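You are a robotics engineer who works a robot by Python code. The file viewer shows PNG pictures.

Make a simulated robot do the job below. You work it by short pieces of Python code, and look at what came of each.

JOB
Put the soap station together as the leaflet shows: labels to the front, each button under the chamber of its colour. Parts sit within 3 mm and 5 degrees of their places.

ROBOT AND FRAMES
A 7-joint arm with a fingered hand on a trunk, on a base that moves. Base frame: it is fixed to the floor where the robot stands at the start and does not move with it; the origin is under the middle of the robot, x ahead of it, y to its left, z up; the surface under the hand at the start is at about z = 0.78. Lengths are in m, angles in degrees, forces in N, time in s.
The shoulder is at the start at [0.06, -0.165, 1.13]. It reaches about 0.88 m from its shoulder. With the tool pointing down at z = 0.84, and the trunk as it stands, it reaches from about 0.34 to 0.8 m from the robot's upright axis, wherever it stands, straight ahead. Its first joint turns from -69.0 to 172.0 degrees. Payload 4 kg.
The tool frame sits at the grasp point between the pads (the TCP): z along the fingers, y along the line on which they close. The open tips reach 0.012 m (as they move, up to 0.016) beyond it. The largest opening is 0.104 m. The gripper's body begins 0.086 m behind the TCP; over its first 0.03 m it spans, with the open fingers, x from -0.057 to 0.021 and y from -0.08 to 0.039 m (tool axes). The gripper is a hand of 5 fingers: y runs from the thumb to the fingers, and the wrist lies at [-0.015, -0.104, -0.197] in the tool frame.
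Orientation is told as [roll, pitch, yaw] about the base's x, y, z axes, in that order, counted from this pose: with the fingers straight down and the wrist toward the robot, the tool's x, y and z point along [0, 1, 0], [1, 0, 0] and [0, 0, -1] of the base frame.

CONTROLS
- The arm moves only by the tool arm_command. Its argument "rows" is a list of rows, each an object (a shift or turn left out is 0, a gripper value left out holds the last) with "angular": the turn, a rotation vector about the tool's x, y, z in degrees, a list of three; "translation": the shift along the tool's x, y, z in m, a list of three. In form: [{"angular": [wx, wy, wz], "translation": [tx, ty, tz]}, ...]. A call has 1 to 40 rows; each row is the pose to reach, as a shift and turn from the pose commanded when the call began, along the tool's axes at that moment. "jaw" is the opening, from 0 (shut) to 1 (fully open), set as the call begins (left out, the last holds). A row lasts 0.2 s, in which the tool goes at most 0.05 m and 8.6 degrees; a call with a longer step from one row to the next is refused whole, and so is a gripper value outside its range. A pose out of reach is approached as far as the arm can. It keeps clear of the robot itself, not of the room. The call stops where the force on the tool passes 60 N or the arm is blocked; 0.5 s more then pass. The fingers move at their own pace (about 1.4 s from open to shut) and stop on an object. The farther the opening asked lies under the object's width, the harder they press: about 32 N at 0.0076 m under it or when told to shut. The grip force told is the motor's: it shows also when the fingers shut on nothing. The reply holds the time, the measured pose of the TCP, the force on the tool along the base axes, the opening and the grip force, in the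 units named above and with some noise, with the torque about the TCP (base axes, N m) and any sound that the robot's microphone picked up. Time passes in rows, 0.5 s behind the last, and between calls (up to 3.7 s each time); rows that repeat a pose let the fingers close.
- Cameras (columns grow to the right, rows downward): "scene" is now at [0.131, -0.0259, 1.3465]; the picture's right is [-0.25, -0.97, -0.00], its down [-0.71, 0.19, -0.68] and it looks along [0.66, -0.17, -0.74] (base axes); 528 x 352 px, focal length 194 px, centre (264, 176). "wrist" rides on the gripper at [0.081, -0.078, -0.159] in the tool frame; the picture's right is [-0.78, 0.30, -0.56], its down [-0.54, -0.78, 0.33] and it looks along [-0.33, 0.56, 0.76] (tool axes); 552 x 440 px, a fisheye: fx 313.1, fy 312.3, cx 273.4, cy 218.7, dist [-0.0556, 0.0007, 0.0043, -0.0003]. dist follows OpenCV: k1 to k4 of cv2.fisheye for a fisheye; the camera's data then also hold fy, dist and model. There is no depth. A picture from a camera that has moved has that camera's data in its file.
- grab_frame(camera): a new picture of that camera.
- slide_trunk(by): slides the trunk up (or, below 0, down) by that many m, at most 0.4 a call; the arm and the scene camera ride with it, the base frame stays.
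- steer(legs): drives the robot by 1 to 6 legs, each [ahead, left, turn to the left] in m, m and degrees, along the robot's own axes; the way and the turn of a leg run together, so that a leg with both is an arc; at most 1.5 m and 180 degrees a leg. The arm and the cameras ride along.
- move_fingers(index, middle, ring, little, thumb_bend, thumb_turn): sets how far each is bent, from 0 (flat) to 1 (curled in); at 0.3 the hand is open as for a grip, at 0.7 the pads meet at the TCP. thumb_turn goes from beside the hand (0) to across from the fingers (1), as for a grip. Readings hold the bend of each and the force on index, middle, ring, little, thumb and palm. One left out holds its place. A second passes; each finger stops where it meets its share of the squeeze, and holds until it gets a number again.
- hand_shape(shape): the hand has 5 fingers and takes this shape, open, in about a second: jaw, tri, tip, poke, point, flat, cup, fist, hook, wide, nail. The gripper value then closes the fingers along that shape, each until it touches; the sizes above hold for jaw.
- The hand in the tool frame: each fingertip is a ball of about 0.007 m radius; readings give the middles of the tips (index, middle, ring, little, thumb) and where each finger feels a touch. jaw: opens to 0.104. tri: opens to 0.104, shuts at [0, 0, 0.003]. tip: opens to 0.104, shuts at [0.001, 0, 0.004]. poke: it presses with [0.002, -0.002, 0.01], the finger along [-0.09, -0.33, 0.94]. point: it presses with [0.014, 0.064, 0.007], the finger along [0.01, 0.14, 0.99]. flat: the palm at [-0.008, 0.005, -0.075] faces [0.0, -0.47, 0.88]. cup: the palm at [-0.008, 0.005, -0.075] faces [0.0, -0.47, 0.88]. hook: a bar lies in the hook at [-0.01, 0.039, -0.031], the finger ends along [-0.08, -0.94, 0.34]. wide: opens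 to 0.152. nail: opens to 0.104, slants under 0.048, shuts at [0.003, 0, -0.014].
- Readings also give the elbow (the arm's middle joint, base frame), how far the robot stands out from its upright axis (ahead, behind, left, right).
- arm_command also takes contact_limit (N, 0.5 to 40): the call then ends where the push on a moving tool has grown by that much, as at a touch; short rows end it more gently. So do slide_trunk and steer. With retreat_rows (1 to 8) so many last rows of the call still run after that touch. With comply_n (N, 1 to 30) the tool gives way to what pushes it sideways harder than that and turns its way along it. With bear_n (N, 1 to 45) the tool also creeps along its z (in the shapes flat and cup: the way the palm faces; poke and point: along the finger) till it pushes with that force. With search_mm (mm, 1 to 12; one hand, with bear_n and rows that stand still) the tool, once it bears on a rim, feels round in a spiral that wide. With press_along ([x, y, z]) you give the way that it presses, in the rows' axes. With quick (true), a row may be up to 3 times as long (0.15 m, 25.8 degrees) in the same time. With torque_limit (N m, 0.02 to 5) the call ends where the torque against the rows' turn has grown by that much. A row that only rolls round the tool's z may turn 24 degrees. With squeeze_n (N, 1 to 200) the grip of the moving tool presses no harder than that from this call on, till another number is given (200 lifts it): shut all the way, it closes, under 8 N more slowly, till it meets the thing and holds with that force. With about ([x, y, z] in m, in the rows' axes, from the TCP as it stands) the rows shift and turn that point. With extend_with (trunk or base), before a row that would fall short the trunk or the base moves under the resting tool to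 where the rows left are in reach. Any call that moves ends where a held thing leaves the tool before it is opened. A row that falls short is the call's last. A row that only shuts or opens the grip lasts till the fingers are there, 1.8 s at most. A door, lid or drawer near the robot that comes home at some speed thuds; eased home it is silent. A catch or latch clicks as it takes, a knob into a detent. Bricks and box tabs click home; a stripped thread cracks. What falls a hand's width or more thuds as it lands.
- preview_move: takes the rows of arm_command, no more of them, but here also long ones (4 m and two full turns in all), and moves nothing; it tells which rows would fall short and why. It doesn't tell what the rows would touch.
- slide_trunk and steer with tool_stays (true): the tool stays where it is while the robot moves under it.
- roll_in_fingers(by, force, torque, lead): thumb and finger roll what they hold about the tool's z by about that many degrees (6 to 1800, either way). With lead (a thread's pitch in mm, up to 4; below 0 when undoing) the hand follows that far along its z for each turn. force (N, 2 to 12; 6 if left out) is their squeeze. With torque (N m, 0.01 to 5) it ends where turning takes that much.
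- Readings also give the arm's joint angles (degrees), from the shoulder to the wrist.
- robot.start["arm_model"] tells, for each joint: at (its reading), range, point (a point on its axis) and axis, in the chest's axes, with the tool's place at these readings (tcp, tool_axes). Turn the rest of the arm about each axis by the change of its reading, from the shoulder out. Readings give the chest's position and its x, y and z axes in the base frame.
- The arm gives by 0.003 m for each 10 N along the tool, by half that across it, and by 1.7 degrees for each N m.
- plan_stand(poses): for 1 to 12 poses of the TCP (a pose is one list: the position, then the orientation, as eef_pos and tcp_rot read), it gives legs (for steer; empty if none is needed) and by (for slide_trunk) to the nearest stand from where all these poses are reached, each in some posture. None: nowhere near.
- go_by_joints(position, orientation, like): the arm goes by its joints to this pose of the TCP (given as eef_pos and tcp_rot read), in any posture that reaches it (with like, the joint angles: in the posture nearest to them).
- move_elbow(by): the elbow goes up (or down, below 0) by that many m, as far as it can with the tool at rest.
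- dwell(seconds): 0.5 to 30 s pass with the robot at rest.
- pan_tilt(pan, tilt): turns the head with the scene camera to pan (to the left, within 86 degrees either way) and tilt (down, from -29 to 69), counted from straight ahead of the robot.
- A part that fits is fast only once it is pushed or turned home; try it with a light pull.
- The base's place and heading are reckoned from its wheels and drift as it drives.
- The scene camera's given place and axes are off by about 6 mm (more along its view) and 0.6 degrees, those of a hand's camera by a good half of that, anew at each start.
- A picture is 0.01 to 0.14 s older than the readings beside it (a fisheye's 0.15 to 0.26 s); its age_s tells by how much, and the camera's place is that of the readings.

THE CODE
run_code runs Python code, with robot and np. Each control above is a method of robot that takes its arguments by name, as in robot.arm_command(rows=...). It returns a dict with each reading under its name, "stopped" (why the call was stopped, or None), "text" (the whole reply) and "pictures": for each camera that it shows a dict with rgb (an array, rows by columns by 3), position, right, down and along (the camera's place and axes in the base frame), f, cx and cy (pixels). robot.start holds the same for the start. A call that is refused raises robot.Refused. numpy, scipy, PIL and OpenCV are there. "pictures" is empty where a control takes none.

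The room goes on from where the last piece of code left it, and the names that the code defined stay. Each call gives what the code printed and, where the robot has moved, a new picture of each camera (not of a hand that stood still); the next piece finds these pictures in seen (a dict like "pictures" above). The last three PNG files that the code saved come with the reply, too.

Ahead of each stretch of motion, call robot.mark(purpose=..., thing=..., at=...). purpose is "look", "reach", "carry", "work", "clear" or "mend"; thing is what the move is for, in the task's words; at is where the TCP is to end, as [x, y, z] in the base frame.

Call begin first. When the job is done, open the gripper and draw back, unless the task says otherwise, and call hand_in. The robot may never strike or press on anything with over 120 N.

Request:
begin()

```text
The code runs in /workdir/runs/start0.
time_s: 0.0
eef_pos: [0.3491, -0.3599, 1.099]
tcp_rot: [0.2, 0.0, -0.1]
ft_force: [-0.3, 0.3, -0.6]
ft_torque: [-0.04, -0.01, 0.0]
finger_gap: 0.1035
grip_force: 0.1
shape: jaw
bend: [0.3, 0.3, 0.3, 0.3, 0.3, 0.97]
finger forces: [0.0, 0.1, 0.0, 0.0, 0.1, 0.1]
fingertips: [[0.0053, 0.0574, 0.0028], [-0.0106, 0.0588, 0.004], [-0.0281, 0.0589, -0.0003], [-0.043, 0.0569, -0.0191], [0.0002, -0.0594, 0.0023]]
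joint angles: [43.2, 129.3, -28.0, 128.5, 114.0, -53.2, 18.1]
elbow: [-0.0691, -0.4345, 1.2932]
trunk travel left (down, up): [-0.625, 0.285]
robot x, y, heading: [-0.0022, 0.0014, -0.2]
stands out: [0.425, 0.24, 0.24, 0.514]
chest position: [0.0002, -0.003, 1.1297]
chest axes: [[1.0, 0.0, -0.0003], [0.0, 1.0, 0.0036], [0.0003, -0.0036, 1.0]]
head pan, tilt: [-14.6, 47.3]
at 0 s; pictures: scene, wrist
```

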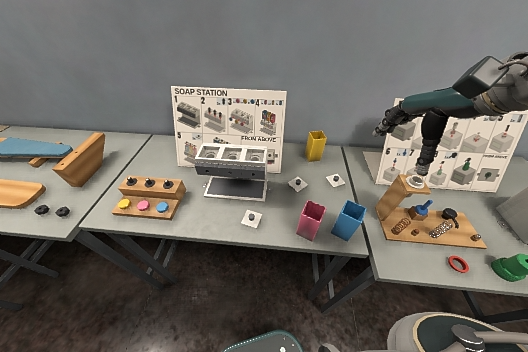

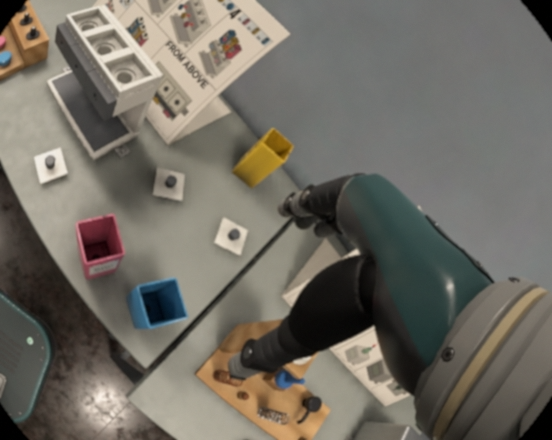

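```python
from PIL import Image
import cv2, os
print(robot.start.keys())
for k,v in robot.start.items():
    if k!='pictures': print(k, v)
for c,p in robot.start['pictures'].items():
    print(c, {k:v for k,v in p.items() if k!='rgb'})
def crop(p,box,s,name):
    a=p['rgb'] if isinstance(p,dict) else p
    im=Image.fromarray(np.asarray(a).astype(np.uint8)).crop(box)
    im=im.resize((im.width*s,im.height*s),Image.BICUBIC); im.save(name)
P=robot.start['pictures']
crop(P['scene'],(160,75,300,215),7,'a.png')
crop(P['scene'],(100,120,380,260),4,'b.png')
crop(P['wrist'],(0,0,300,340),3,'c.png')
```

```text
dict_keys(['stopped', 'text', 'time_s', 'eef_pos', 'tcp_rot', 'ft_force', 'ft_torque', 'finger_gap', 'grip_force', 'shape', 'bend', 'finger forces', 'fingertips', 'joint angles', 'elbow', 'trunk travel left (down, up)', 'robot x, y, heading', 'stands out', 'chest position', 'chest axes', 'head pan, tilt', 'pictures', 'arm_model'])
stopped None
text time_s: 0.0
eef_pos: [0.3491, -0.3599, 1.099]
tcp_rot: [0.2, 0.0, -0.1]
ft_force: [-0.3, 0.3, -0.6]
ft_torque: [-0.04, -0.01, 0.0]
finger_gap: 0.1035
grip_force: 0.1
shape: jaw
bend: [0.3, 0.3, 0.3, 0.3, 0.3, 0.97]
finger forces: [0.0, 0.1, 0.0, 0.0, 0.1, 0.1]
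fingertips: [[0.0053, 0.0574, 0.0028], [-0.0106, 0.0588, 0.004], [-0.0281, 0.0589, -0.0003], [-0.043, 0.0569, -0.0191], [0.0002, -0.0594, 0.0023]]
joint angles: [43.2, 129.3, -28.0, 128.5, 114.0, -53.2, 18.1]
elbow: [-0.0691, -0.4345, 1.2932]
trunk travel left (down, up): [-0.625, 0.285]
robot x, y, heading: [-0.0022, 0.0014, -0.2]
stands out: [0.425, 0.24, 0.24, 0.514]
chest position: [0.0002, -0.003, 1.1297]
chest axes: [[1.0, 0.0, -0.0003], [0.0, 1.0, 0.0036], [0.0003, -0.0036, 1.0]]
head pan, tilt: [-14.6, 47.3]
time_s 0.0
eef_pos [0.3491, -0.3599, 1.099]
tcp_rot [0.2, 0.0, -0.1]
ft_force [-0.3, 0.3, -0.6]
ft_torque [-0.04, -0.01, 0.0]
finger_gap 0.1035
grip_force 0.1
shape jaw
bend [0.3, 0.3, 0.3, 0.3, 0.3, 0.97]
finger forces [0.0, 0.1, 0.0, 0.0, 0.1, 0.1]
fingertips [[0.0053, 0.0574, 0.0028], [-0.0106, 0.0588, 0.004], [-0.0281, 0.0589, -0.0003], [-0.043, 0.0569, -0.0191], [0.0002, -0.0594, 0.0023]]
joint angles [43.2, 129.3, -28.0, 128.5, 114.0, -53.2, 18.1]
elbow [-0.0691, -0.4345, 1.2932]
trunk travel left (down, up) [-0.625, 0.285]
robot x, y, heading [-0.0022, 0.0014, -0.2]
stands out [0.425, 0.24, 0.24, 0.514]
chest position [0.0002, -0.003, 1.1297]
chest axes [[1.0, 0.0, -0.0003], [0.0, 1.0, 0.0036], [0.0003, -0.0036, 1.0]]
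head pan, tilt [-14.6, 47.3]
arm_model {'at': [43.22, 129.26, -28.01, 128.49, 113.98, -53.19, 18.14], 'range': [[-66.0, 170.0], [-23.0, 147.0], [-147.0, 147.0], [2.0, 144.0], [-164.0, 164.0], [-115.0, 115.0], [-172.0, 172.0]], 'point': [[0.0597, -0.091, 0.0002], [0.0597, -0.161, 0.0005], [0.0155, -0.2398, 0.0478], [-0.0698, -0.4296, 0.165], [0.0336, -0.4199, 0.1743], [0.2443, -0.3657, 0.1695], [0.2774, -0.3659, 0.1256]], 'axis': [[0.0, -1.0, 0.0036], [-0.7285, -0.0024, -0.685], [-0.4335, -0.7727, 0.4638], [-0.1261, 0.5616, 0.8178], [0.9682, 0.2491, -0.0218], [0.2486, -0.9492, 0.1932], [0.6021, -0.0048, -0.7984]], 'slides': [False, False, False, False, False, False, False], 'tcp': [0.3488, -0.3518, -0.0278], 'tool_axes': [[-0.0001, 1.0, -0.006], [1.0, 0.0001, 0.0004], [0.0004, -0.006, -1.0]]}
scene {'position': array([ 0.131 , -0.0259,  1.3465]), 'right': array([-0.2525, -0.9676, -0.0034]), 'down': array([-0.7108,  0.1879, -0.6779]), 'along': array([ 0.6565, -0.1688, -0.7352]), 'f': 194.2, 'cx': 264.0, 'cy': 176.0, 'age_s': 0.015}
wrist {'position': array([ 0.2722, -0.2768,  1.258 ]), 'right': array([ 0.2966, -0.7766,  0.5558]), 'down': array([-0.7767, -0.5348, -0.3327]), 'along': array([ 0.5557, -0.333 , -0.7618]), 'f': 313.1, 'cx': 273.4, 'cy': 218.7, 'fy': 312.3, 'dist': array([-0.0556,  0.0007,  0.0043, -0.0003]), 'model': 'fisheye', 'age_s': 0.202}
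at 0 s; pictures: a.png, b.png, c.png
```

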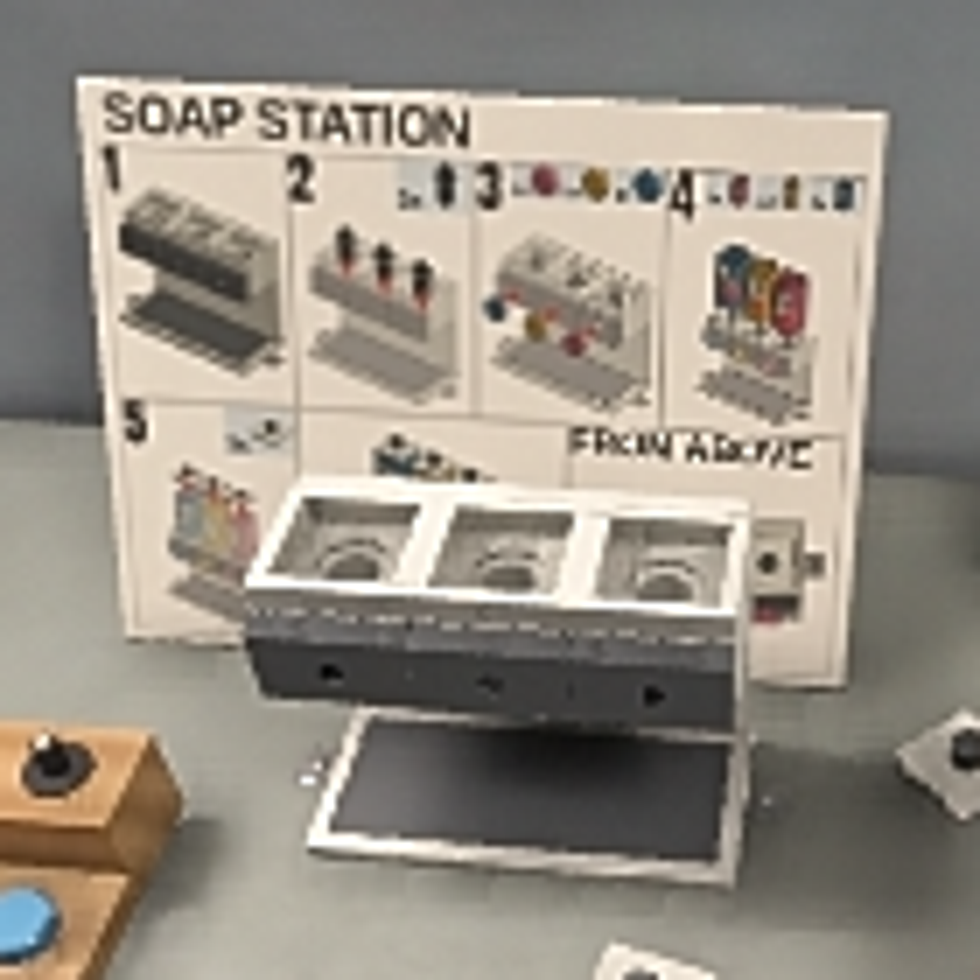

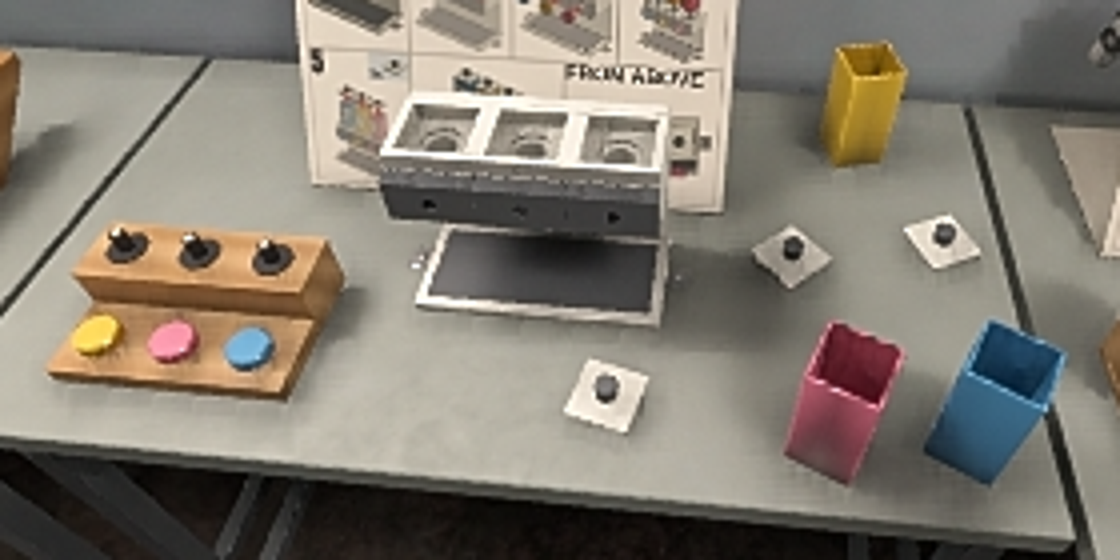

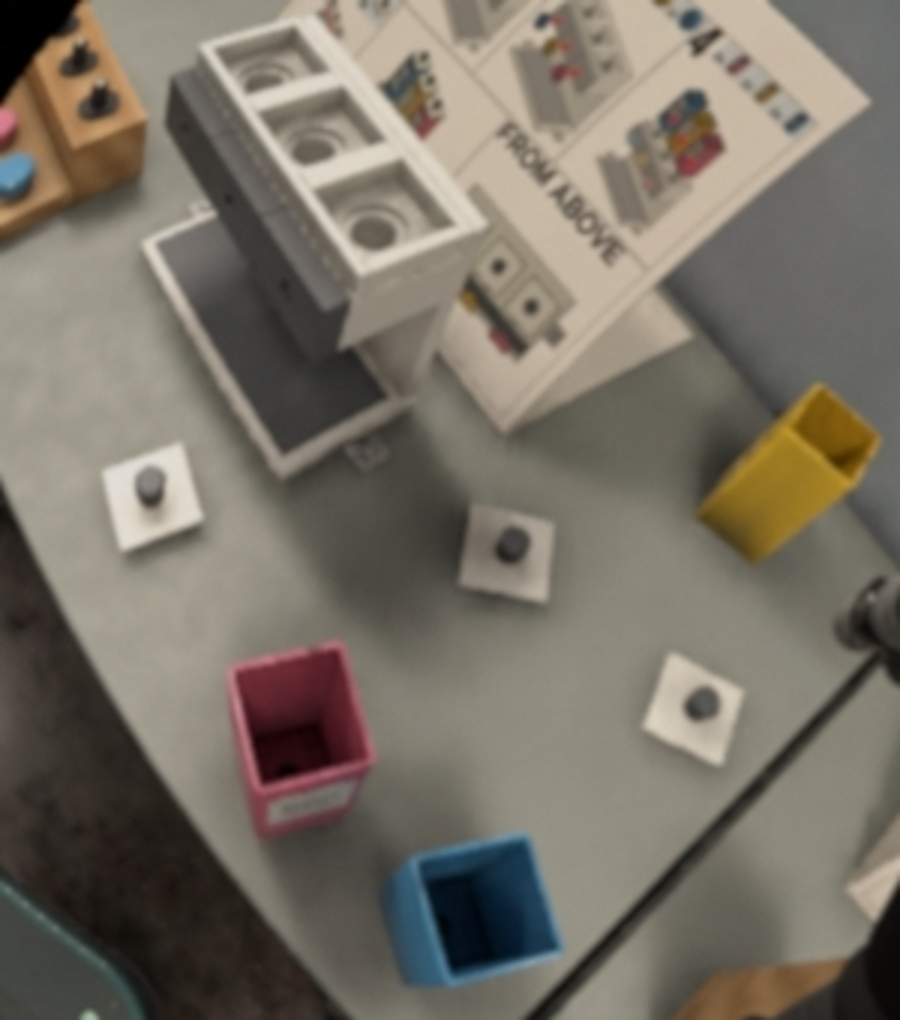

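```python
def grab(cam,n=8):
    fr=[robot.grab_frame(camera=cam) for i in range(n)]
    ps=[f['pictures'][cam] if 'pictures' in f else f for f in fr]
    p=dict(ps[-1]); p['rgb']=np.mean([q['rgb'].astype(float) for q in ps],0)
    for k in ['position','right','down','along']:
        p[k]=np.mean([q[k] for q in ps],0)
    return p
r=robot.grab_frame(camera='scene'); print(r.keys()); print(r['text'])
S0=grab('scene',12); W0=grab('wrist',12)
def ray(p,u,v):
    u=float(u);v=float(v)
    if p.get('model')=='fisheye':
        K=np.array([[p['f'],0,p['cx']],[0,p['fy'],p['cy']],[0,0,1]])
        x,y=(u-p['cx'])/p['f'],(v-p['cy'])/p['fy']
        rd=np.hypot(x,y); th=rd; k=p['dist']
        for i in range(20):
            f=th*(1+k[0]*th**2+k[1]*th**4+k[2]*th**6+k[3]*th**8)-rd
            df=1+3*k[0]*th**2+5*k[1]*th**4+7*k[2]*th**6+9*k[3]*th**8
            th-=f/df
        s=np.sin(th)/max(rd,1e-9)
        d=np.array([x*s,y*s,np.cos(th)])
    else:
        d=np.array([(u-p['cx'])/p['f'],(v-p['cy'])/p['f'],1.0])
    d=d[0]*p['right']+d[1]*p['down']+d[2]*p['along']
    return d/np.linalg.norm(d)
def proj(p,X):
    X=np.asarray(X,float); d=X-p['position']
    x,y,z=d@p['right'],d@p['down'],d@p['along']
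    if p.get('model')=='fisheye':
        r=np.hypot(x,y); th=np.arctan2(r,z); k=p['dist']
        rd=th*(1+k[0]*th**2+k[1]*th**4+k[2]*th**6+k[3]*th**8)
        return np.stack([p['cx']+p['f']*rd*x/np.maximum(r,1e-9),p['cy']+p['fy']*rd*y/np.maximum(r,1e-9)],-1)
    return np.stack([p['cx']+p['f']*x/z,p['cy']+p['f']*y/z],-1)
def onz(p,u,v,z):
    d=ray(p,u,v); return p['position']+d*(z-p['position'][2])/d[2]
def tri(obs):
    A=np.zeros((3,3));b=np.zeros(3)
    for p,u,v in obs:
        d=ray(p,u,v);M=np.eye(3)-np.outer(d,d);A+=M;b+=M@p['position']
    X=np.linalg.solve(A,b)
    return X,[np.round(proj(p,X)-[u,v],1) for p,u,v in obs]
from PIL import ImageDraw
def crop(p,box,s,name,pts=None,grid=10,gamma=1.0,lines=None):
    a=p['rgb'] if isinstance(p,dict) else p
    a=255*(np.clip(np.asarray(a,float),0,255)/255)**gamma
    im=Image.fromarray(a.astype(np.uint8)).crop(box)
    im=im.resize((im.width*s,im.height*s),Image.LANCZOS)
    d=ImageDraw.Draw(im)
    f=lambda u,v:((u+0.5-box[0])*s,(v+0.5-box[1])*s)
    if grid:
        for u in range((box[0]//grid+1)*grid,box[2],grid):
            x=f(u,0)[0]; d.line([x,0,x,6],fill=(255,255,0)); d.text((x-8,7),str(u),fill=(255,255,0))
        for v in range((box[1]//grid+1)*grid,box[3],grid):
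            y=f(0,v)[1]; d.line([0,y,6,y],fill=(255,255,0)); d.text((8,y-5),str(v),fill=(255,255,0))
    if pts is not None:
        for u,v in pts:
            x,y=f(u,v); d.line([x-4,y,x+4,y],fill=(255,0,0)); d.line([x,y-4,x,y+4],fill=(255,0,0))
    if lines is not None:
        for L in lines:
            d.line([f(u,v) for u,v in L],fill=(0,255,0))
    im.save(name)
np.set_printoptions(precision=4,suppress=True)
crop(S0,(165,80,295,145),9,'a.png')
crop(S0,(105,165,195,225),12,'b.png')
crop(W0,(0,0,300,180),4,'c.png')
```

```text
dict_keys(['stopped', 'text', 'taken', 'pictures'])
taken
at 0 s; pictures: a.png, b.png, c.png
```

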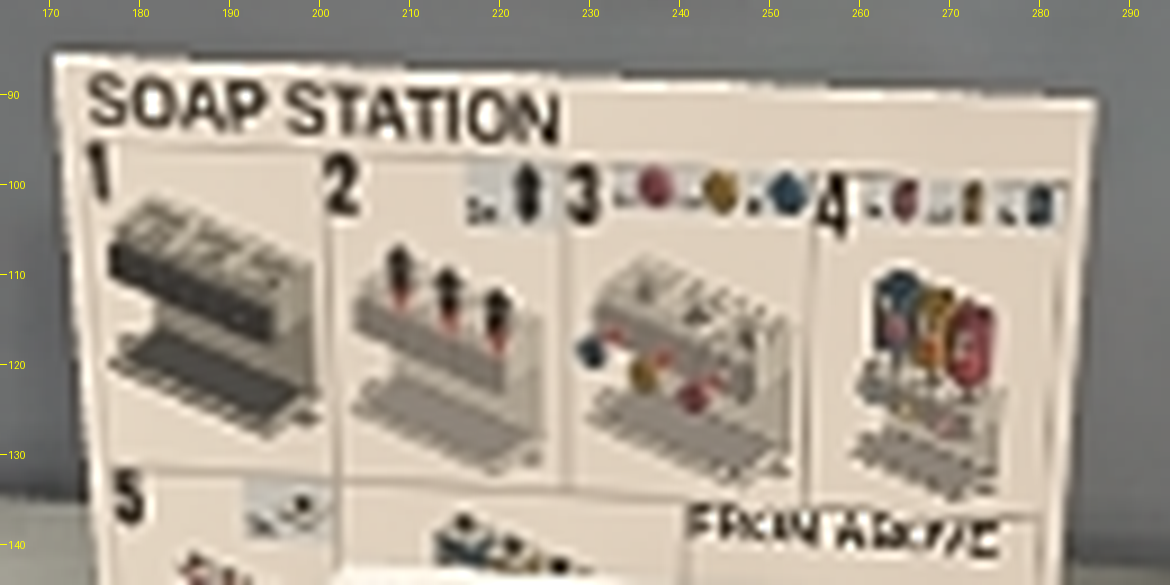

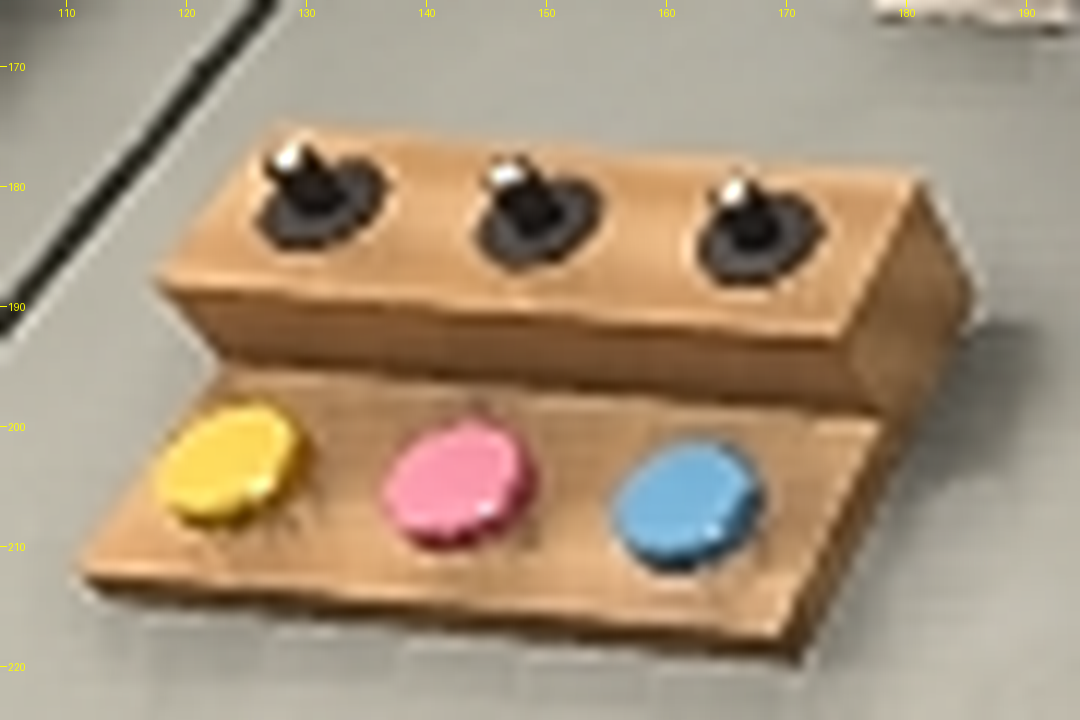

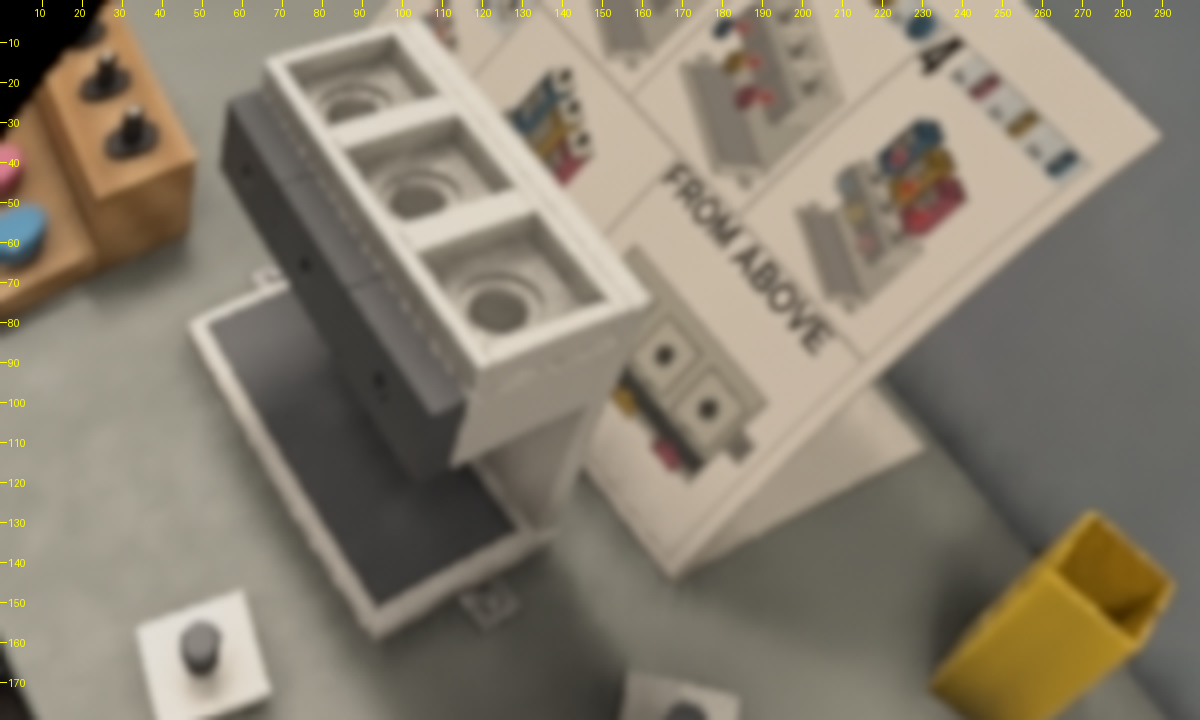

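```python
crop(S0,(185,135,280,210),12,'a.png',grid=5,gamma=1.3)
crop(S0,(280,120,380,250),9,'b.png')
crop(W0,(20,120,300,340),4,'c.png')
```

```text
at 0 s; pictures: a.png, b.png, c.png
```

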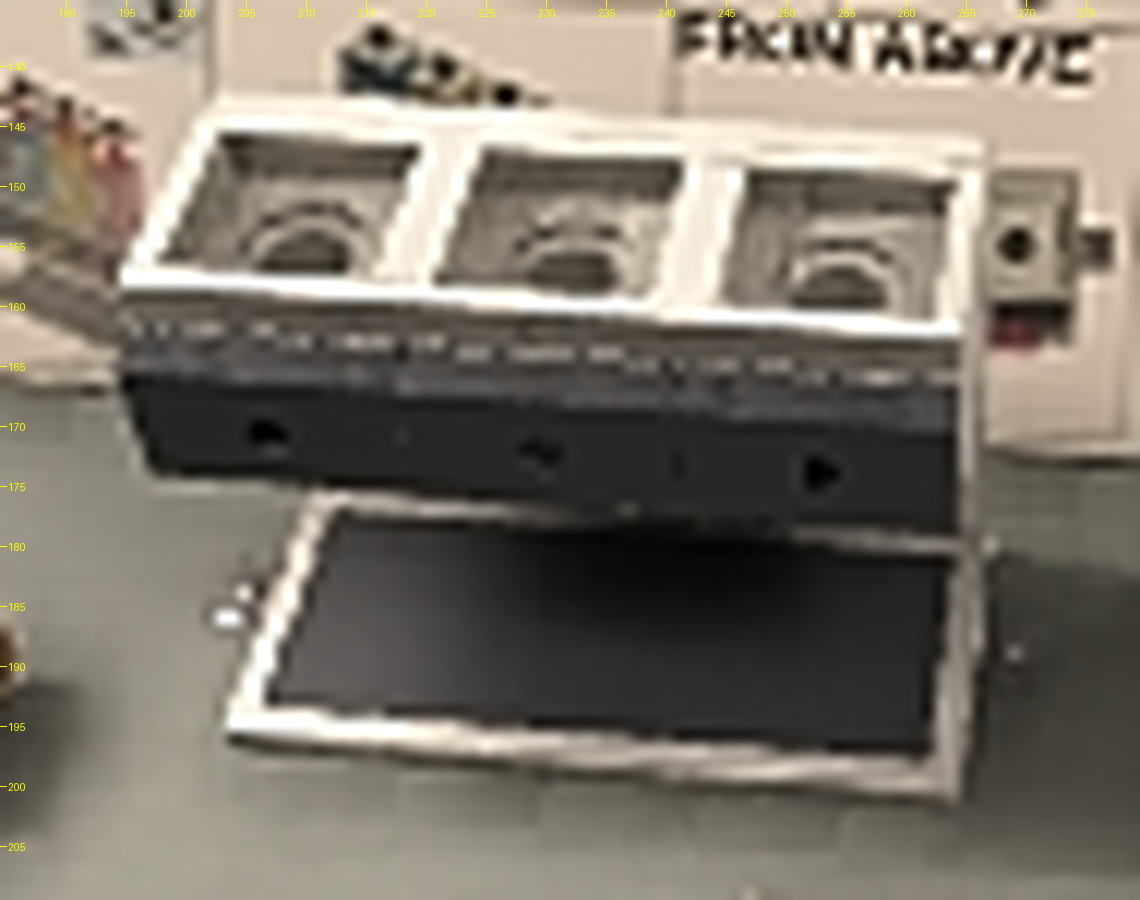

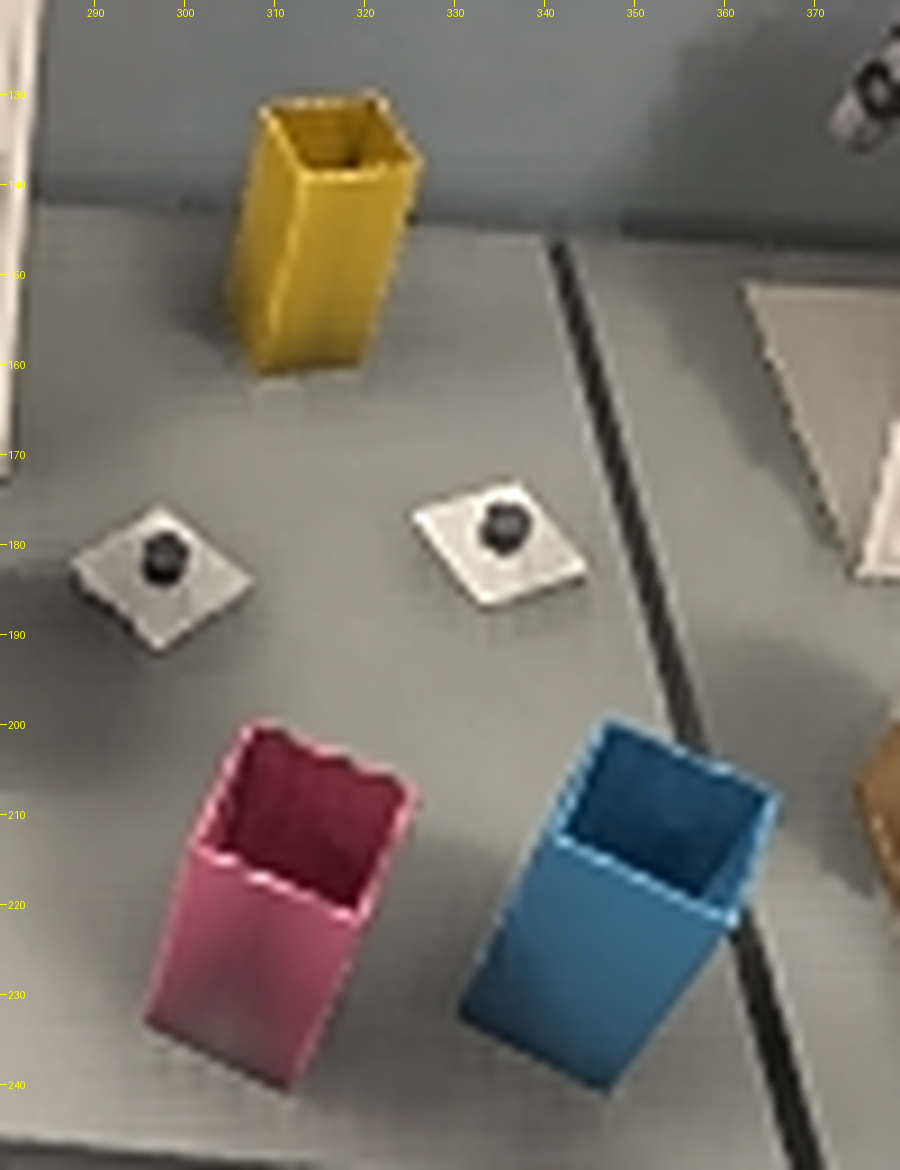

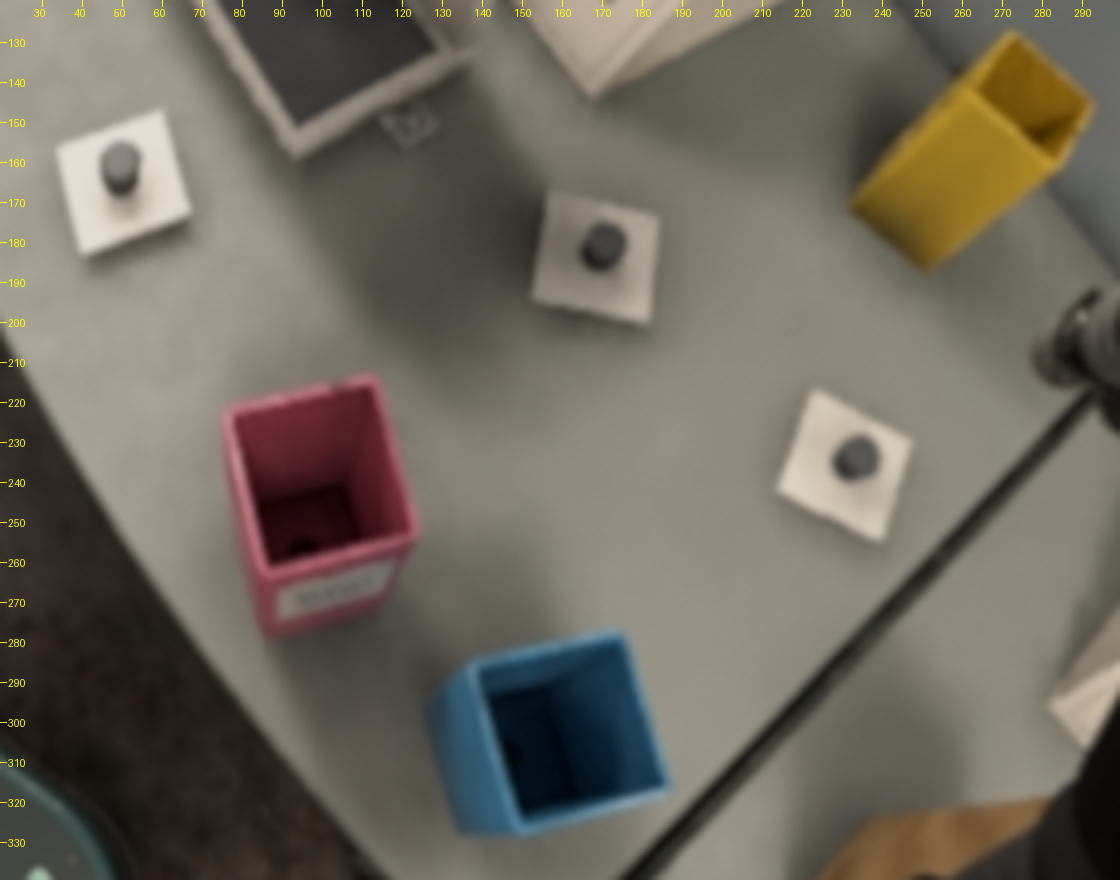

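```python
pts={
'topFL':((194.5,157.8),(65.8,15.3)),
'topBL':((202.3,142.8),(100,4.5)),
'topBR':((266.3,146.5),(162,73.8)),
'topFR':((264.8,162.3),(119.5,91)),
'trayFL':((203.5,195.2),(47,80)),
'trayFR':((264.3,199.8),(92.5,157)),
'hole1':((206.7,170.6),(61,41.5)),
'hole2':((229.5,172.2),(75.8,65.5)),
'hole3':((252.8,173.8),(94.3,94.5)),
'pinkA':((307.5,199.3),(113.5,213)),
'pinkB':((326,206.8),(124,254)),
'pinkC':((319.5,221.8),(86,264)),
'pinkD':((301,213.7),(75.5,222)),
'blueA':((347,199.2),(175.5,277)),
'blueB':((366.3,207.5),(187.5,317.5)),
'blueC':((361,222.3),(149,328)),
'blueD':((340.8,212.6),(136.5,285)),
'yelA':((308.3,131),(273,127)),
'yelB':((321.7,129.8),(293.3,145)),
'yelC':((326.5,137.8),(284,162)),
'yelD':((312.8,139.2),(261.3,142)),
'yelDb':((308.3,161.3),(232,171.5)),
'yelCb':((319.8,160),(251,187)),
'l2a':((297.3,175.7),(184.5,173.5)),
'l2b':((307.7,184),(181.8,200)),
'l2c':((297.3,191.7),(152.3,194)),
'l2d':((287.3,182.7),(156.7,167)),
'l3a':((337,172.9),(247.5,229.7)),
'l3b':((345,183),(239.8,254.7)),
'l3c':((333.3,186.8),(213.5,241.7)),
'l3d':((325.3,176.7),(223,216.5)),
'valve3':((165.8,180.3),(32.8,26.8)),
'valve3f':((167.6,184.2),(32.3,34)),
'valve2':((146.7,179.2),(26.8,13.6)),
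'btnblue':((161.5,206),(3,56.5)),
}
T={}
for k,(a,b) in pts.items():
    X,e=tri([(S0,*a),(W0,*b)]); T[k]=X; print(k,X,e)
```

```text
topFL [0.6254 0.0712 0.9297] [array([0.8, 2.2]), array([ 2. , -3.6])]
topBL [0.6871 0.0429 0.9371] [array([0.7, 2.1]), array([ 2.1, -3.3])]
topBR [ 0.6244 -0.163   0.9297] [array([0.5, 1.6]), array([ 1.7, -3.2])]
topFR [ 0.5468 -0.1379  0.9332] [array([0.8, 1.8]), array([ 1.8, -4. ])]
trayFL [0.6003 0.0804 0.7715] [array([0.7, 1.6]), array([ 1.2, -2.9])]
trayFR [ 0.5195 -0.1295  0.7784] [array([0.8, 1.4]), array([ 0.9, -3.2])]
hole1 [0.5946 0.0426 0.8978] [array([0.6, 1.5]), array([ 1.4, -2.7])]
hole2 [ 0.569  -0.0272  0.8977] [array([0.6, 1.5]), array([ 1.4, -2.9])]
hole3 [ 0.5423 -0.0974  0.8986] [array([0.7, 1.5]), array([ 1.4, -3.3])]
pinkA [ 0.4173 -0.2325  0.8837] [array([1.1, 1.3]), array([ 0.6, -3.8])]
pinkB [ 0.3787 -0.2713  0.8868] [array([1.2, 1.2]), array([ 0.3, -3.8])]
pinkC [ 0.3425 -0.2357  0.8817] [array([1.4, 1.4]), array([ 0.2, -4.1])]
pinkD [ 0.3782 -0.1966  0.8824] [array([1.1, 1.3]), array([ 0.5, -3.5])]
blueA [ 0.3878 -0.342   0.8869] [array([1.1, 1. ]), array([ 0.1, -3.2])]
blueB [ 0.3474 -0.376   0.8912] [array([1.2, 0.8]), array([-0.3, -2.8])]
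blueC [ 0.3131 -0.339   0.8859] [array([1.2, 0.8]), array([-0.3, -2.8])]
blueD [ 0.3533 -0.3031  0.8846] [array([1.2, 1. ]), array([ 0. , -3.2])]
yelA [ 0.7394 -0.3747  0.8766] [array([0.5, 1.6]), array([ 1.7, -3.1])]
yelB [ 0.7215 -0.4241  0.8862] [array([0.5, 1.5]), array([ 1.6, -2.9])]
yelC [ 0.6699 -0.4203  0.8841] [array([0.6, 1.5]), array([ 1.4, -3.2])]
yelD [ 0.6791 -0.3669  0.881 ] [array([0.6, 1.5]), array([ 1.5, -3.1])]
yelDb [ 0.6765 -0.3675  0.7666] [array([0.6, 1.1]), array([ 0.9, -2.6])]
yelCb [ 0.6692 -0.4177  0.7694] [array([0.6, 1.1]), array([ 0.8, -2.5])]
l2a [ 0.6026 -0.2876  0.7736] [array([0.8, 1.3]), array([ 0.9, -3.1])]
l2b [ 0.5499 -0.3091  0.777 ] [array([0.9, 1.2]), array([ 0.7, -3.1])]
l2c [ 0.529  -0.2588  0.7724] [array([0.8, 1.1]), array([ 0.6, -2.8])]
l2d [ 0.5803 -0.2373  0.7718] [array([0.7, 1.2]), array([ 0.8, -2.8])]
l3a [ 0.5695 -0.4419  0.7835] [array([0.9, 1. ]), array([ 0.5, -2.8])]
l3b [ 0.5176 -0.4482  0.7796] [array([0.9, 0.9]), array([ 0.2, -2.6])]
l3c [ 0.5099 -0.3932  0.7831] [array([0.8, 0.9]), array([ 0.3, -2.4])]
l3d [ 0.5662 -0.3898  0.7795] [array([0.8, 1. ]), array([ 0.5, -2.6])]
valve3 [0.6379 0.189  0.8434] [array([0.8, 1.9]), array([ 1.4, -3. ])]
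valve3f [0.6396 0.191  0.8212] [array([0.8, 1.8]), array([ 1.4, -3. ])]
valve2 [0.6666 0.2567 0.8371] [array([0.8, 1.9]), array([ 1.4, -2.8])]
btnblue [0.5687 0.2141 0.7959] [array([0.9, 2. ]), array([ 1.3, -3.2])]
at 0 s; pictures: none, as the robot has not moved
```

```python
from scipy.spatial.transform import Rotation as Rot
from scipy.optimize import least_squares
AM=robot.start['arm_model']
R0=np.array([[0,1,0],[1,0,0],[0,0,-1.]]).T
def rpy2R(r): return Rot.from_euler('xyz',r,degrees=True).as_matrix()@R0
def R2rpy(R): return Rot.from_matrix(R@R0.T).as_euler('xyz',degrees=True)
def Rz(a): return Rot.from_euler('z',a,degrees=True).as_matrix()
AX=np.array(AM['axis']);AX/=np.linalg.norm(AX,axis=1)[:,None];PT=np.array(AM['point']);AT=np.array(AM['at']);RG=np.array(AM['range'])
TA=Rot.from_matrix(np.array(AM['tool_axes']).T).as_matrix()
def fk(q):
    R=np.eye(3);t=np.zeros(3);P=[]
    for i in range(7):
        P.append(R@PT[i]+t)
        Ri=Rot.from_rotvec(AX[i]*np.radians(q[i]-AT[i])).as_matrix()
        t=R@(PT[i]-Ri@PT[i])+t;R=R@Ri
    return R@np.array(AM['tcp'])+t,R@TA,np.array(P)
def ik(p,R,q0,chest,Rc,w=0.02):
    pl=Rc.T@(np.array(p)-chest);Rl=Rc.T@R
    def f(q):
        a,b,_=fk(q)
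        return np.r_[(a-pl)*1000,Rot.from_matrix(b@Rl.T).as_rotvec()*200,w*(q-q0)]
    s=least_squares(f,np.clip(q0,RG[:,0]+3.1,RG[:,1]-3.1),bounds=(RG[:,0]+3,RG[:,1]-3))
    e=f(s.x);P=fk(s.x)[2]@Rc.T+chest
    return s.x,np.linalg.norm(e[:6]),P
print(rpy2R(robot.start['tcp_rot']))
for n,(u,v) in {'edge1':(80,226),'edge2':(200,238),'edge3':(366,254),'back1':(152,135),'back2':(341,146),'leafBL':(177,166),'leafBR':(280.5,172.5),'lid1':(252.5,219.5)}.items():
    print(n,onz(S0,u,v,0.772))
print('leaf TR',tri([(S0,286.3,90.5),(W0,289.5,33.5)]))
print('leaf BR',tri([(S0,280.5,172.5),(W0,167.5,143.5)]))
U=np.array([0.936,-0.352,0]);V=np.array([0.352,0.936,0]);O=np.array([0.62,-0.047,0])
def uv(X): X=np.array(X)-O; return np.array([X@U,X@V,X[2]])
def xy(u,v,z): return O+u*U+v*V+np.array([0,0,z])
for k in T: print(k,uv(T[k]))
```

```text
[[ 0.0017  1.      0.    ]
 [ 1.     -0.0017  0.0035]
 [ 0.0035  0.     -1.    ]]
edge1 [0.5827 0.4788 0.772 ]
edge2 [0.4409 0.1011 0.772 ]
edge3 [ 0.2667 -0.3683  0.772 ]
back1 [1.058  0.3144 0.772 ]
back2 [ 0.7367 -0.5546  0.772 ]
leafBL [0.7938 0.1838 0.772 ]
leafBR [ 0.6456 -0.228   0.772 ]
lid1 [ 0.4628 -0.0709  0.772 ]
leaf TR (array([ 0.7915, -0.2813,  1.0324]), [array([0.1, 1.9]), array([ 2.5, -2.4])])
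leaf BR (array([ 0.6355, -0.2271,  0.7754]), [array([0.6, 1.2]), array([ 1. , -2.7])])
topFL [-0.0365  0.1126  0.9297]
topBL [0.0312 0.1078 0.9371]
topBR [ 0.045  -0.1071  0.9297]
topFR [-0.0365 -0.1109  0.9332]
trayFL [-0.0633  0.1123  0.7715]
trayFR [-0.0651 -0.1126  0.7784]
hole1 [-0.0553  0.0749  0.8978]
hole2 [-0.0547  0.0006  0.8977]
hole3 [-0.055  -0.0745  0.8986]
pinkA [-0.1244 -0.245   0.8837]
pinkB [-0.1469 -0.2949  0.8868]
pinkC [-0.1933 -0.2743  0.8817]
pinkD [-0.1736 -0.2251  0.8824]
blueA [-0.1135 -0.3578  0.8869]
blueB [-0.1394 -0.4039  0.8912]
blueC [-0.1845 -0.3813  0.8859]
blueD [-0.1595 -0.3336  0.8846]
yelA [ 0.2271 -0.2647  0.8766]
yelB [ 0.2278 -0.3172  0.8862]
yelC [ 0.1781 -0.3319  0.8841]
yelD [ 0.168  -0.2786  0.881 ]
yelDb [ 0.1657 -0.2801  0.7666]
yelCb [ 0.1765 -0.3296  0.7694]
l2a [ 0.0684 -0.2313  0.7736]
l2b [ 0.0267 -0.27    0.777 ]
l2c [-0.0107 -0.2303  0.7724]
l2d [ 0.0299 -0.1921  0.7718]
l3a [ 0.0917 -0.3874  0.7835]
l3b [ 0.0454 -0.4116  0.7796]
l3c [ 0.0188 -0.3628  0.7831]
l3d [ 0.0703 -0.3398  0.7795]
valve3 [-0.0663  0.2272  0.8434]
valve3f [-0.0654  0.2297  0.8212]
valve2 [-0.0633  0.3006  0.8371]
btnblue [-0.1399  0.2263  0.7959]
at 0 s; pictures: none, as the robot has not moved
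```

```python
UP=np.array([0,0,1.])
def Ryz(y,z):
    y=np.array(y,float);z=np.array(z,float);z/=np.linalg.norm(z);y=y-z*(y@z);y/=np.linalg.norm(y)
    return np.array([np.cross(y,z),y,z]).T
YS=-20.6
def Rd(yaw): return rpy2R([0,0,yaw])
poses={
'v1':(xy(-.065,.37,.835),Rd(YS+30)),
'v3':(xy(-.065,.23,.835),Rd(YS+30)),
'p1':(xy(0,.075,.93),Rd(YS)),
'p3':(xy(0,-.075,.93),Rd(YS)),
'b1':(xy(-.14,.37,.797),Rd(YS)),
'b3':(xy(-.14,.23,.797),Rd(YS)),
'i1':(xy(-.10,.075,.898),Ryz(-V,U)),
'i3':(xy(-.10,-.075,.898),Ryz(-V,U)),
'i1b':(xy(-.10,.075,.898),Ryz(V,U)),
'i3b':(xy(-.10,-.075,.898),Ryz(V,U)),
'i1c':(xy(-.10,.075,.898),Ryz(-UP,U)),
'i3c':(xy(-.10,-.075,.898),Ryz(-UP,U)),
'i3d':(xy(-.10,-.075,.898),Ryz(-UP-V,U)),
'pink':(xy(-.16,-.26,.86),Rd(45)),
'blue130':(xy(-.15,-.37,.86),Rd(130)),
'blue43':(xy(-.15,-.37,.86),Rd(43)),
'blue-137':(xy(-.15,-.37,.86),Rd(-137)),
'yel80':(xy(.2,-.3,.86),Rd(80)),
'yel170':(xy(.2,-.3,.86),Rd(170)),
'c1':(xy(0,.075,1.05),Rd(YS)),
'c3':(xy(0,-.075,1.05),Rd(YS)),
}
def teststand(u,v,head,dz,names=None):
    ch=xy(u,v,1.13+dz);Rc=Rz(head)
    for k,(p,R) in poses.items():
        if names and k not in names: continue
        q,e,P=ik(p,R,AT,ch,Rc)
        print(f'{k:9s}',np.round(q),round(e,1),'elb',np.round(uv(P[3]),2),'wr',np.round(uv(P[5]),2))
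teststand(-0.56,0.12,YS,0.0)
print()
teststand(-0.58,0.25,YS,0.0)
```

```text
v1        [ 64.  -2. -79.  88.  33. -78.  56.] 0.0 elb [-0.19 -0.01  0.99] wr [-0.15  0.3   1.03]
v3        [ 58.  20. -72. 108.  35. -79.  49.] 0.0 elb [-0.22 -0.14  0.96] wr [-0.15  0.16  1.03]
p1        [-63. 144.  57. 113.  63. -56.  88.] 15.2 elb [-0.24 -0.23  1.25] wr [-0.11  0.04  1.13]
p3        [-41. 143.  21. 113.  69. -30.  82.] 0.0 elb [-0.31 -0.24  1.33] wr [-0.1  -0.09  1.13]
b1        [  58.  -10.  -86.   91.   20. -102.   91.] 0.0 elb [-0.22  0.04  0.95] wr [-0.24  0.35  0.99]
b3        [  50.   13.  -79.  115.   16. -105.   83.] 0.0 elb [-0.24 -0.1   0.92] wr [-0.24  0.21  0.99]
i1        [ -8.  -2. -42. 115.  87.  77. -20.] 0.0 elb [-0.53 -0.02  0.79] wr [-0.3   0.18  0.88]
i3        [-10.  24. -31. 128. 108.  78. -16.] 0.0 elb [-0.54 -0.17  0.82] wr [-0.3   0.03  0.88]
i1b       [ -9.  39. -28. 134.  -5. -15. -57.] 0.0 elb [-0.53 -0.25  0.86] wr [-0.3  -0.03  0.91]
i3b       [ 21.  85. -67. 128. -99. -34.  68.] 0.1 elb [-0.48 -0.38  1.09] wr [-0.3  -0.18  0.91]
i1c       [-63. 144.  41. 141.  26. -62. -56.] 59.5 elb [-0.24 -0.23  1.25] wr [-0.26  0.02  1.05]
i3c       [-59. 144.  12. 141.  -2. -69. -37.] 18.0 elb [-0.25 -0.24  1.26] wr [-0.28 -0.06  0.99]
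i3d       [  3.  38. -38. 139. 149.  96.  17.] 0.0 elb [-0.47 -0.24  0.86] wr [-0.3   0.01  0.96]
pink      [ 32.  95. -48. 101. 128. -58. -74.] 0.0 elb [-0.5  -0.38  1.15] wr [-0.19 -0.36  1.06]
blue130   [  88.   69. -101.   63.  110. -112. -156.] 0.1 elb [-0.36 -0.35  1.12] wr [-0.05 -0.41  1.06]
blue43    [ 29.  91. -43.  78. 132. -71. -87.] 0.0 elb [-0.48 -0.38  1.13] wr [-0.18 -0.47  1.06]
blue-137  [  56.   78.  -63.  101.   57. -112.  134.] 0.0 elb [-0.42 -0.37  1.09] wr [-0.12 -0.27  1.06]
yel80     [  83.   29.  -57.    7.   90.  -85. -124.] 106.8 elb [-0.2  -0.19  1.1 ] wr [ 0.09 -0.33  1.08]
yel170    [ 83.  18. -51.   7.  36. -97. 153.] 116.4 elb [-0.17 -0.13  1.1 ] wr [ 0.13 -0.22  1.08]
c1        [-60. 144.  73. 107.  78. -71.  74.] 0.1 elb [-0.25 -0.22  1.27] wr [-0.1   0.06  1.25]
c3        [-26. 144.  22. 109. 101. -36.  54.] 0.0 elb [-0.36 -0.23  1.37] wr [-0.1  -0.09  1.25]

v1        [ 60.  18. -72. 103.  36. -77.  48.] 0.0 elb [-0.23  0.    0.97] wr [-0.15  0.3   1.03]
v3        [ 54.  40. -64. 114.  44. -71.  37.] 0.0 elb [-0.3  -0.11  0.98] wr [-0.15  0.16  1.03]
p1        [-46. 144.  27. 109.  71. -33.  79.] 0.0 elb [-0.31 -0.1   1.31] wr [-0.1   0.06  1.13]
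p3        [ 57.  67. -49. 101.  62. -69.  29.] 0.0 elb [-0.39 -0.22  1.06] wr [-0.1  -0.09  1.13]
b1        [  52.   11.  -79.  111.   17. -102.   83.] 0.0 elb [-0.25  0.04  0.93] wr [-0.24  0.35  0.99]
b3        [ 43.  35. -68. 127.  18. -96.  73.] 0.0 elb [-0.32 -0.09  0.92] wr [-0.24  0.21  0.99]
i1        [ -6.  20. -33. 124. 107.  77. -18.] 0.0 elb [-0.54 -0.02  0.81] wr [-0.3   0.18  0.88]
i3        [ -8.  55. -29. 125. 129.  82.   5.] 0.0 elb [-0.53 -0.18  0.93] wr [-0.3   0.03  0.88]
i1b       [-21.  59.  -9. 127.  33.   6. -75.] 0.0 elb [-0.56 -0.2   0.96] wr [-0.3  -0.03  0.91]
i3b       [ 17.  94. -62. 110.  56.  46. -76.] 0.0 elb [-0.51 -0.25  1.14] wr [-0.3  -0.18  0.91]
i1c       [-60. 144.  19. 141.   5. -69. -42.] 1.7 elb [-0.27 -0.11  1.25] wr [-0.3   0.09  1.  ]
i3c       [ 14.  95. -46. 134.   8. -40. -93.] 0.0 elb [-0.51 -0.25  1.15] wr [-0.3  -0.06  1.  ]
i3d       [-16.  36.  -2. 134. 161.  70.   6.] 9.9 elb [-0.58 -0.11  0.86] wr [-0.3   0.02  0.95]
pink      [ 29.  85. -36.  70. 126. -79. -89.] 0.0 elb [-0.49 -0.25  1.1 ] wr [-0.19 -0.36  1.06]
blue130   [  82.   65.  -91.   41.   95. -112. -169.] 45.2 elb [-0.36 -0.21  1.11] wr [-0.08 -0.36  1.07]
blue43    [  64.   66.  -44.   20.  100. -102. -110.] 0.2 elb [-0.38 -0.22  1.08] wr [-0.18 -0.47  1.06]
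blue-137  [  48.   75.  -49.   76.   46. -102.  111.] 0.0 elb [-0.44 -0.24  1.07] wr [-0.12 -0.27  1.06]
yel80     [  82.   36.  -54.    7.   85.  -77. -132.] 161.8 elb [-0.24 -0.1   1.1 ] wr [ 0.03 -0.27  1.08]
yel170    [ 82.  26. -49.   7.  30. -86. 145.] 158.3 elb [-0.21 -0.05  1.1 ] wr [ 0.08 -0.17  1.08]
c1        [-32. 144.  29. 105.  99. -40.  56.] 0.0 elb [-0.36 -0.1   1.36] wr [-0.1   0.06  1.25]
c3        [-23. 139.   7.  97. 123. -30.  19.] 0.0 elb [-0.4  -0.13  1.36] wr [-0.1  -0.09  1.25]
at 0 s; pictures: none, as the robot has not moved
```

```python
robot.mark(purpose='look',thing='floor left of the robot',at=[0.349,-0.36,1.099])
r=robot.pan_tilt(pan=60,tilt=66); print(r['text'])
```

```text
time_s: 1.9
eef_pos: [0.3491, -0.3597, 1.0989]
tcp_rot: [0.2, 0.0, -0.1]
ft_force: [0.1, 0.5, 0.3]
ft_torque: [0.03, 0.01, 0.02]
finger_gap: 0.1035
grip_force: 0.0
shape: jaw
bend: [0.3, 0.3, 0.3, 0.3, 0.3, 0.97]
finger forces: [0.0, 0.0, 0.0, 0.1, 0.0, 0.1]
fingertips: [[0.0053, 0.0574, 0.0028], [-0.0106, 0.0588, 0.004], [-0.0281, 0.0589, -0.0003], [-0.043, 0.0569, -0.0191], [0.0002, -0.0594, 0.0023]]
joint angles: [43.2, 129.2, -28.1, 128.5, 114.0, -53.2, 18.1]
elbow: [-0.0697, -0.4331, 1.2943]
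trunk travel left (down, up): [-0.625, 0.285]
robot x, y, heading: [-0.0022, 0.0014, -0.2]
stands out: [0.425, 0.24, 0.24, 0.514]
chest position: [0.0001, -0.003, 1.1297]
chest axes: [[1.0, 0.0, -0.0002], [0.0, 1.0, 0.0035], [0.0002, -0.0035, 1.0]]
head pan, tilt: [59.9, 66.1]
at 2 s; pictures: scene, wrist
```

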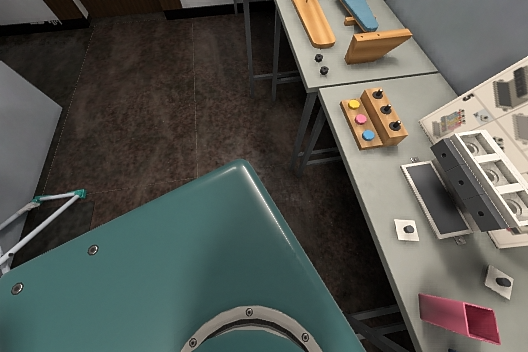

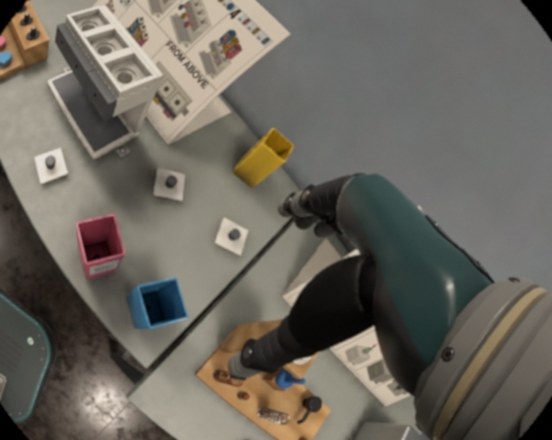

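```python
S1=grab('scene',10)
def show(r,keys=('stopped','time_s','eef_pos','tcp_rot','ft_force','ft_torque','finger_gap','grip_force','finger forces','joint angles','elbow')):
    global LAST
    LAST=r
    for k in keys:
        if k in r: print(k,':',r[k])
    known=set(robot.start.keys())
    for k in r:
        if k not in known: print('  +',k,':',r[k])
tgt=xy(-0.58,0.27,0)[:2]-np.array([-0.0022,0.0014]); th=np.radians(-20.4)
leg=(Rz(10.2+0.2)[:2,:2]@tgt)/(np.sin(th/2)/(th/2))
print(leg)
robot.mark(purpose='reach',thing='valves in the rack',at=[0.37,-0.05,1.099])
r=robot.steer(legs=[[float(leg[0]),float(leg[1]),-20.4]]); print(r['text'])
r=robot.pan_tilt(pan=-10,tilt=47); show(r)
S2=grab('scene',10);W2=grab('wrist',8)
crop(S1,(330,80,528,260),6,'a.png')
```

```text
[0.0983 0.4355]
time_s: 5.0
eef_pos: [0.3798, -0.0451, 1.1005]
tcp_rot: [0.1, -0.1, -20.6]
ft_force: [-0.1, 0.8, 0.0]
ft_torque: [0.01, 0.01, -0.01]
finger_gap: 0.1035
grip_force: 0.1
shape: jaw
bend: [0.3, 0.3, 0.3, 0.3, 0.3, 0.97]
finger forces: [0.0, 0.0, 0.0, 0.0, 0.1, 0.0]
fingertips: [[0.0053, 0.0574, 0.0028], [-0.0106, 0.0588, 0.004], [-0.0281, 0.0589, -0.0003], [-0.043, 0.0569, -0.0191], [0.0002, -0.0594, 0.0023]]
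joint angles: [43.2, 129.2, -28.0, 128.5, 114.0, -53.2, 18.2]
elbow: [-0.0372, 0.0298, 1.292]
trunk travel left (down, up): [-0.625, 0.285]
robot x, y, heading: [0.1775, 0.4132, -20.4]
stands out: [0.425, 0.24, 0.24, 0.513]
chest position: [0.1782, 0.4097, 1.1306]
chest axes: [[0.9367, -0.35, -0.0002], [0.35, 0.9367, 0.0032], [-0.0009, -0.0031, 1.0]]
head pan, tilt: [59.9, 66.1]
stopped : None
time_s : 6.8
eef_pos : [0.3797, -0.0454, 1.1003]
tcp_rot : [0.1, -0.1, -20.6]
ft_force : [-0.1, 0.0, 0.0]
ft_torque : [0.0, -0.03, 0.0]
finger_gap : 0.1035
grip_force : 0.1
finger forces : [0.0, 0.1, 0.0, 0.1, 0.0, 0.0]
joint angles : [43.2, 129.2, -28.0, 128.5, 114.0, -53.2, 18.1]
elbow : [-0.0406, 0.0333, 1.2935]
at 7 s; pictures: scene, wrist, a.png
```

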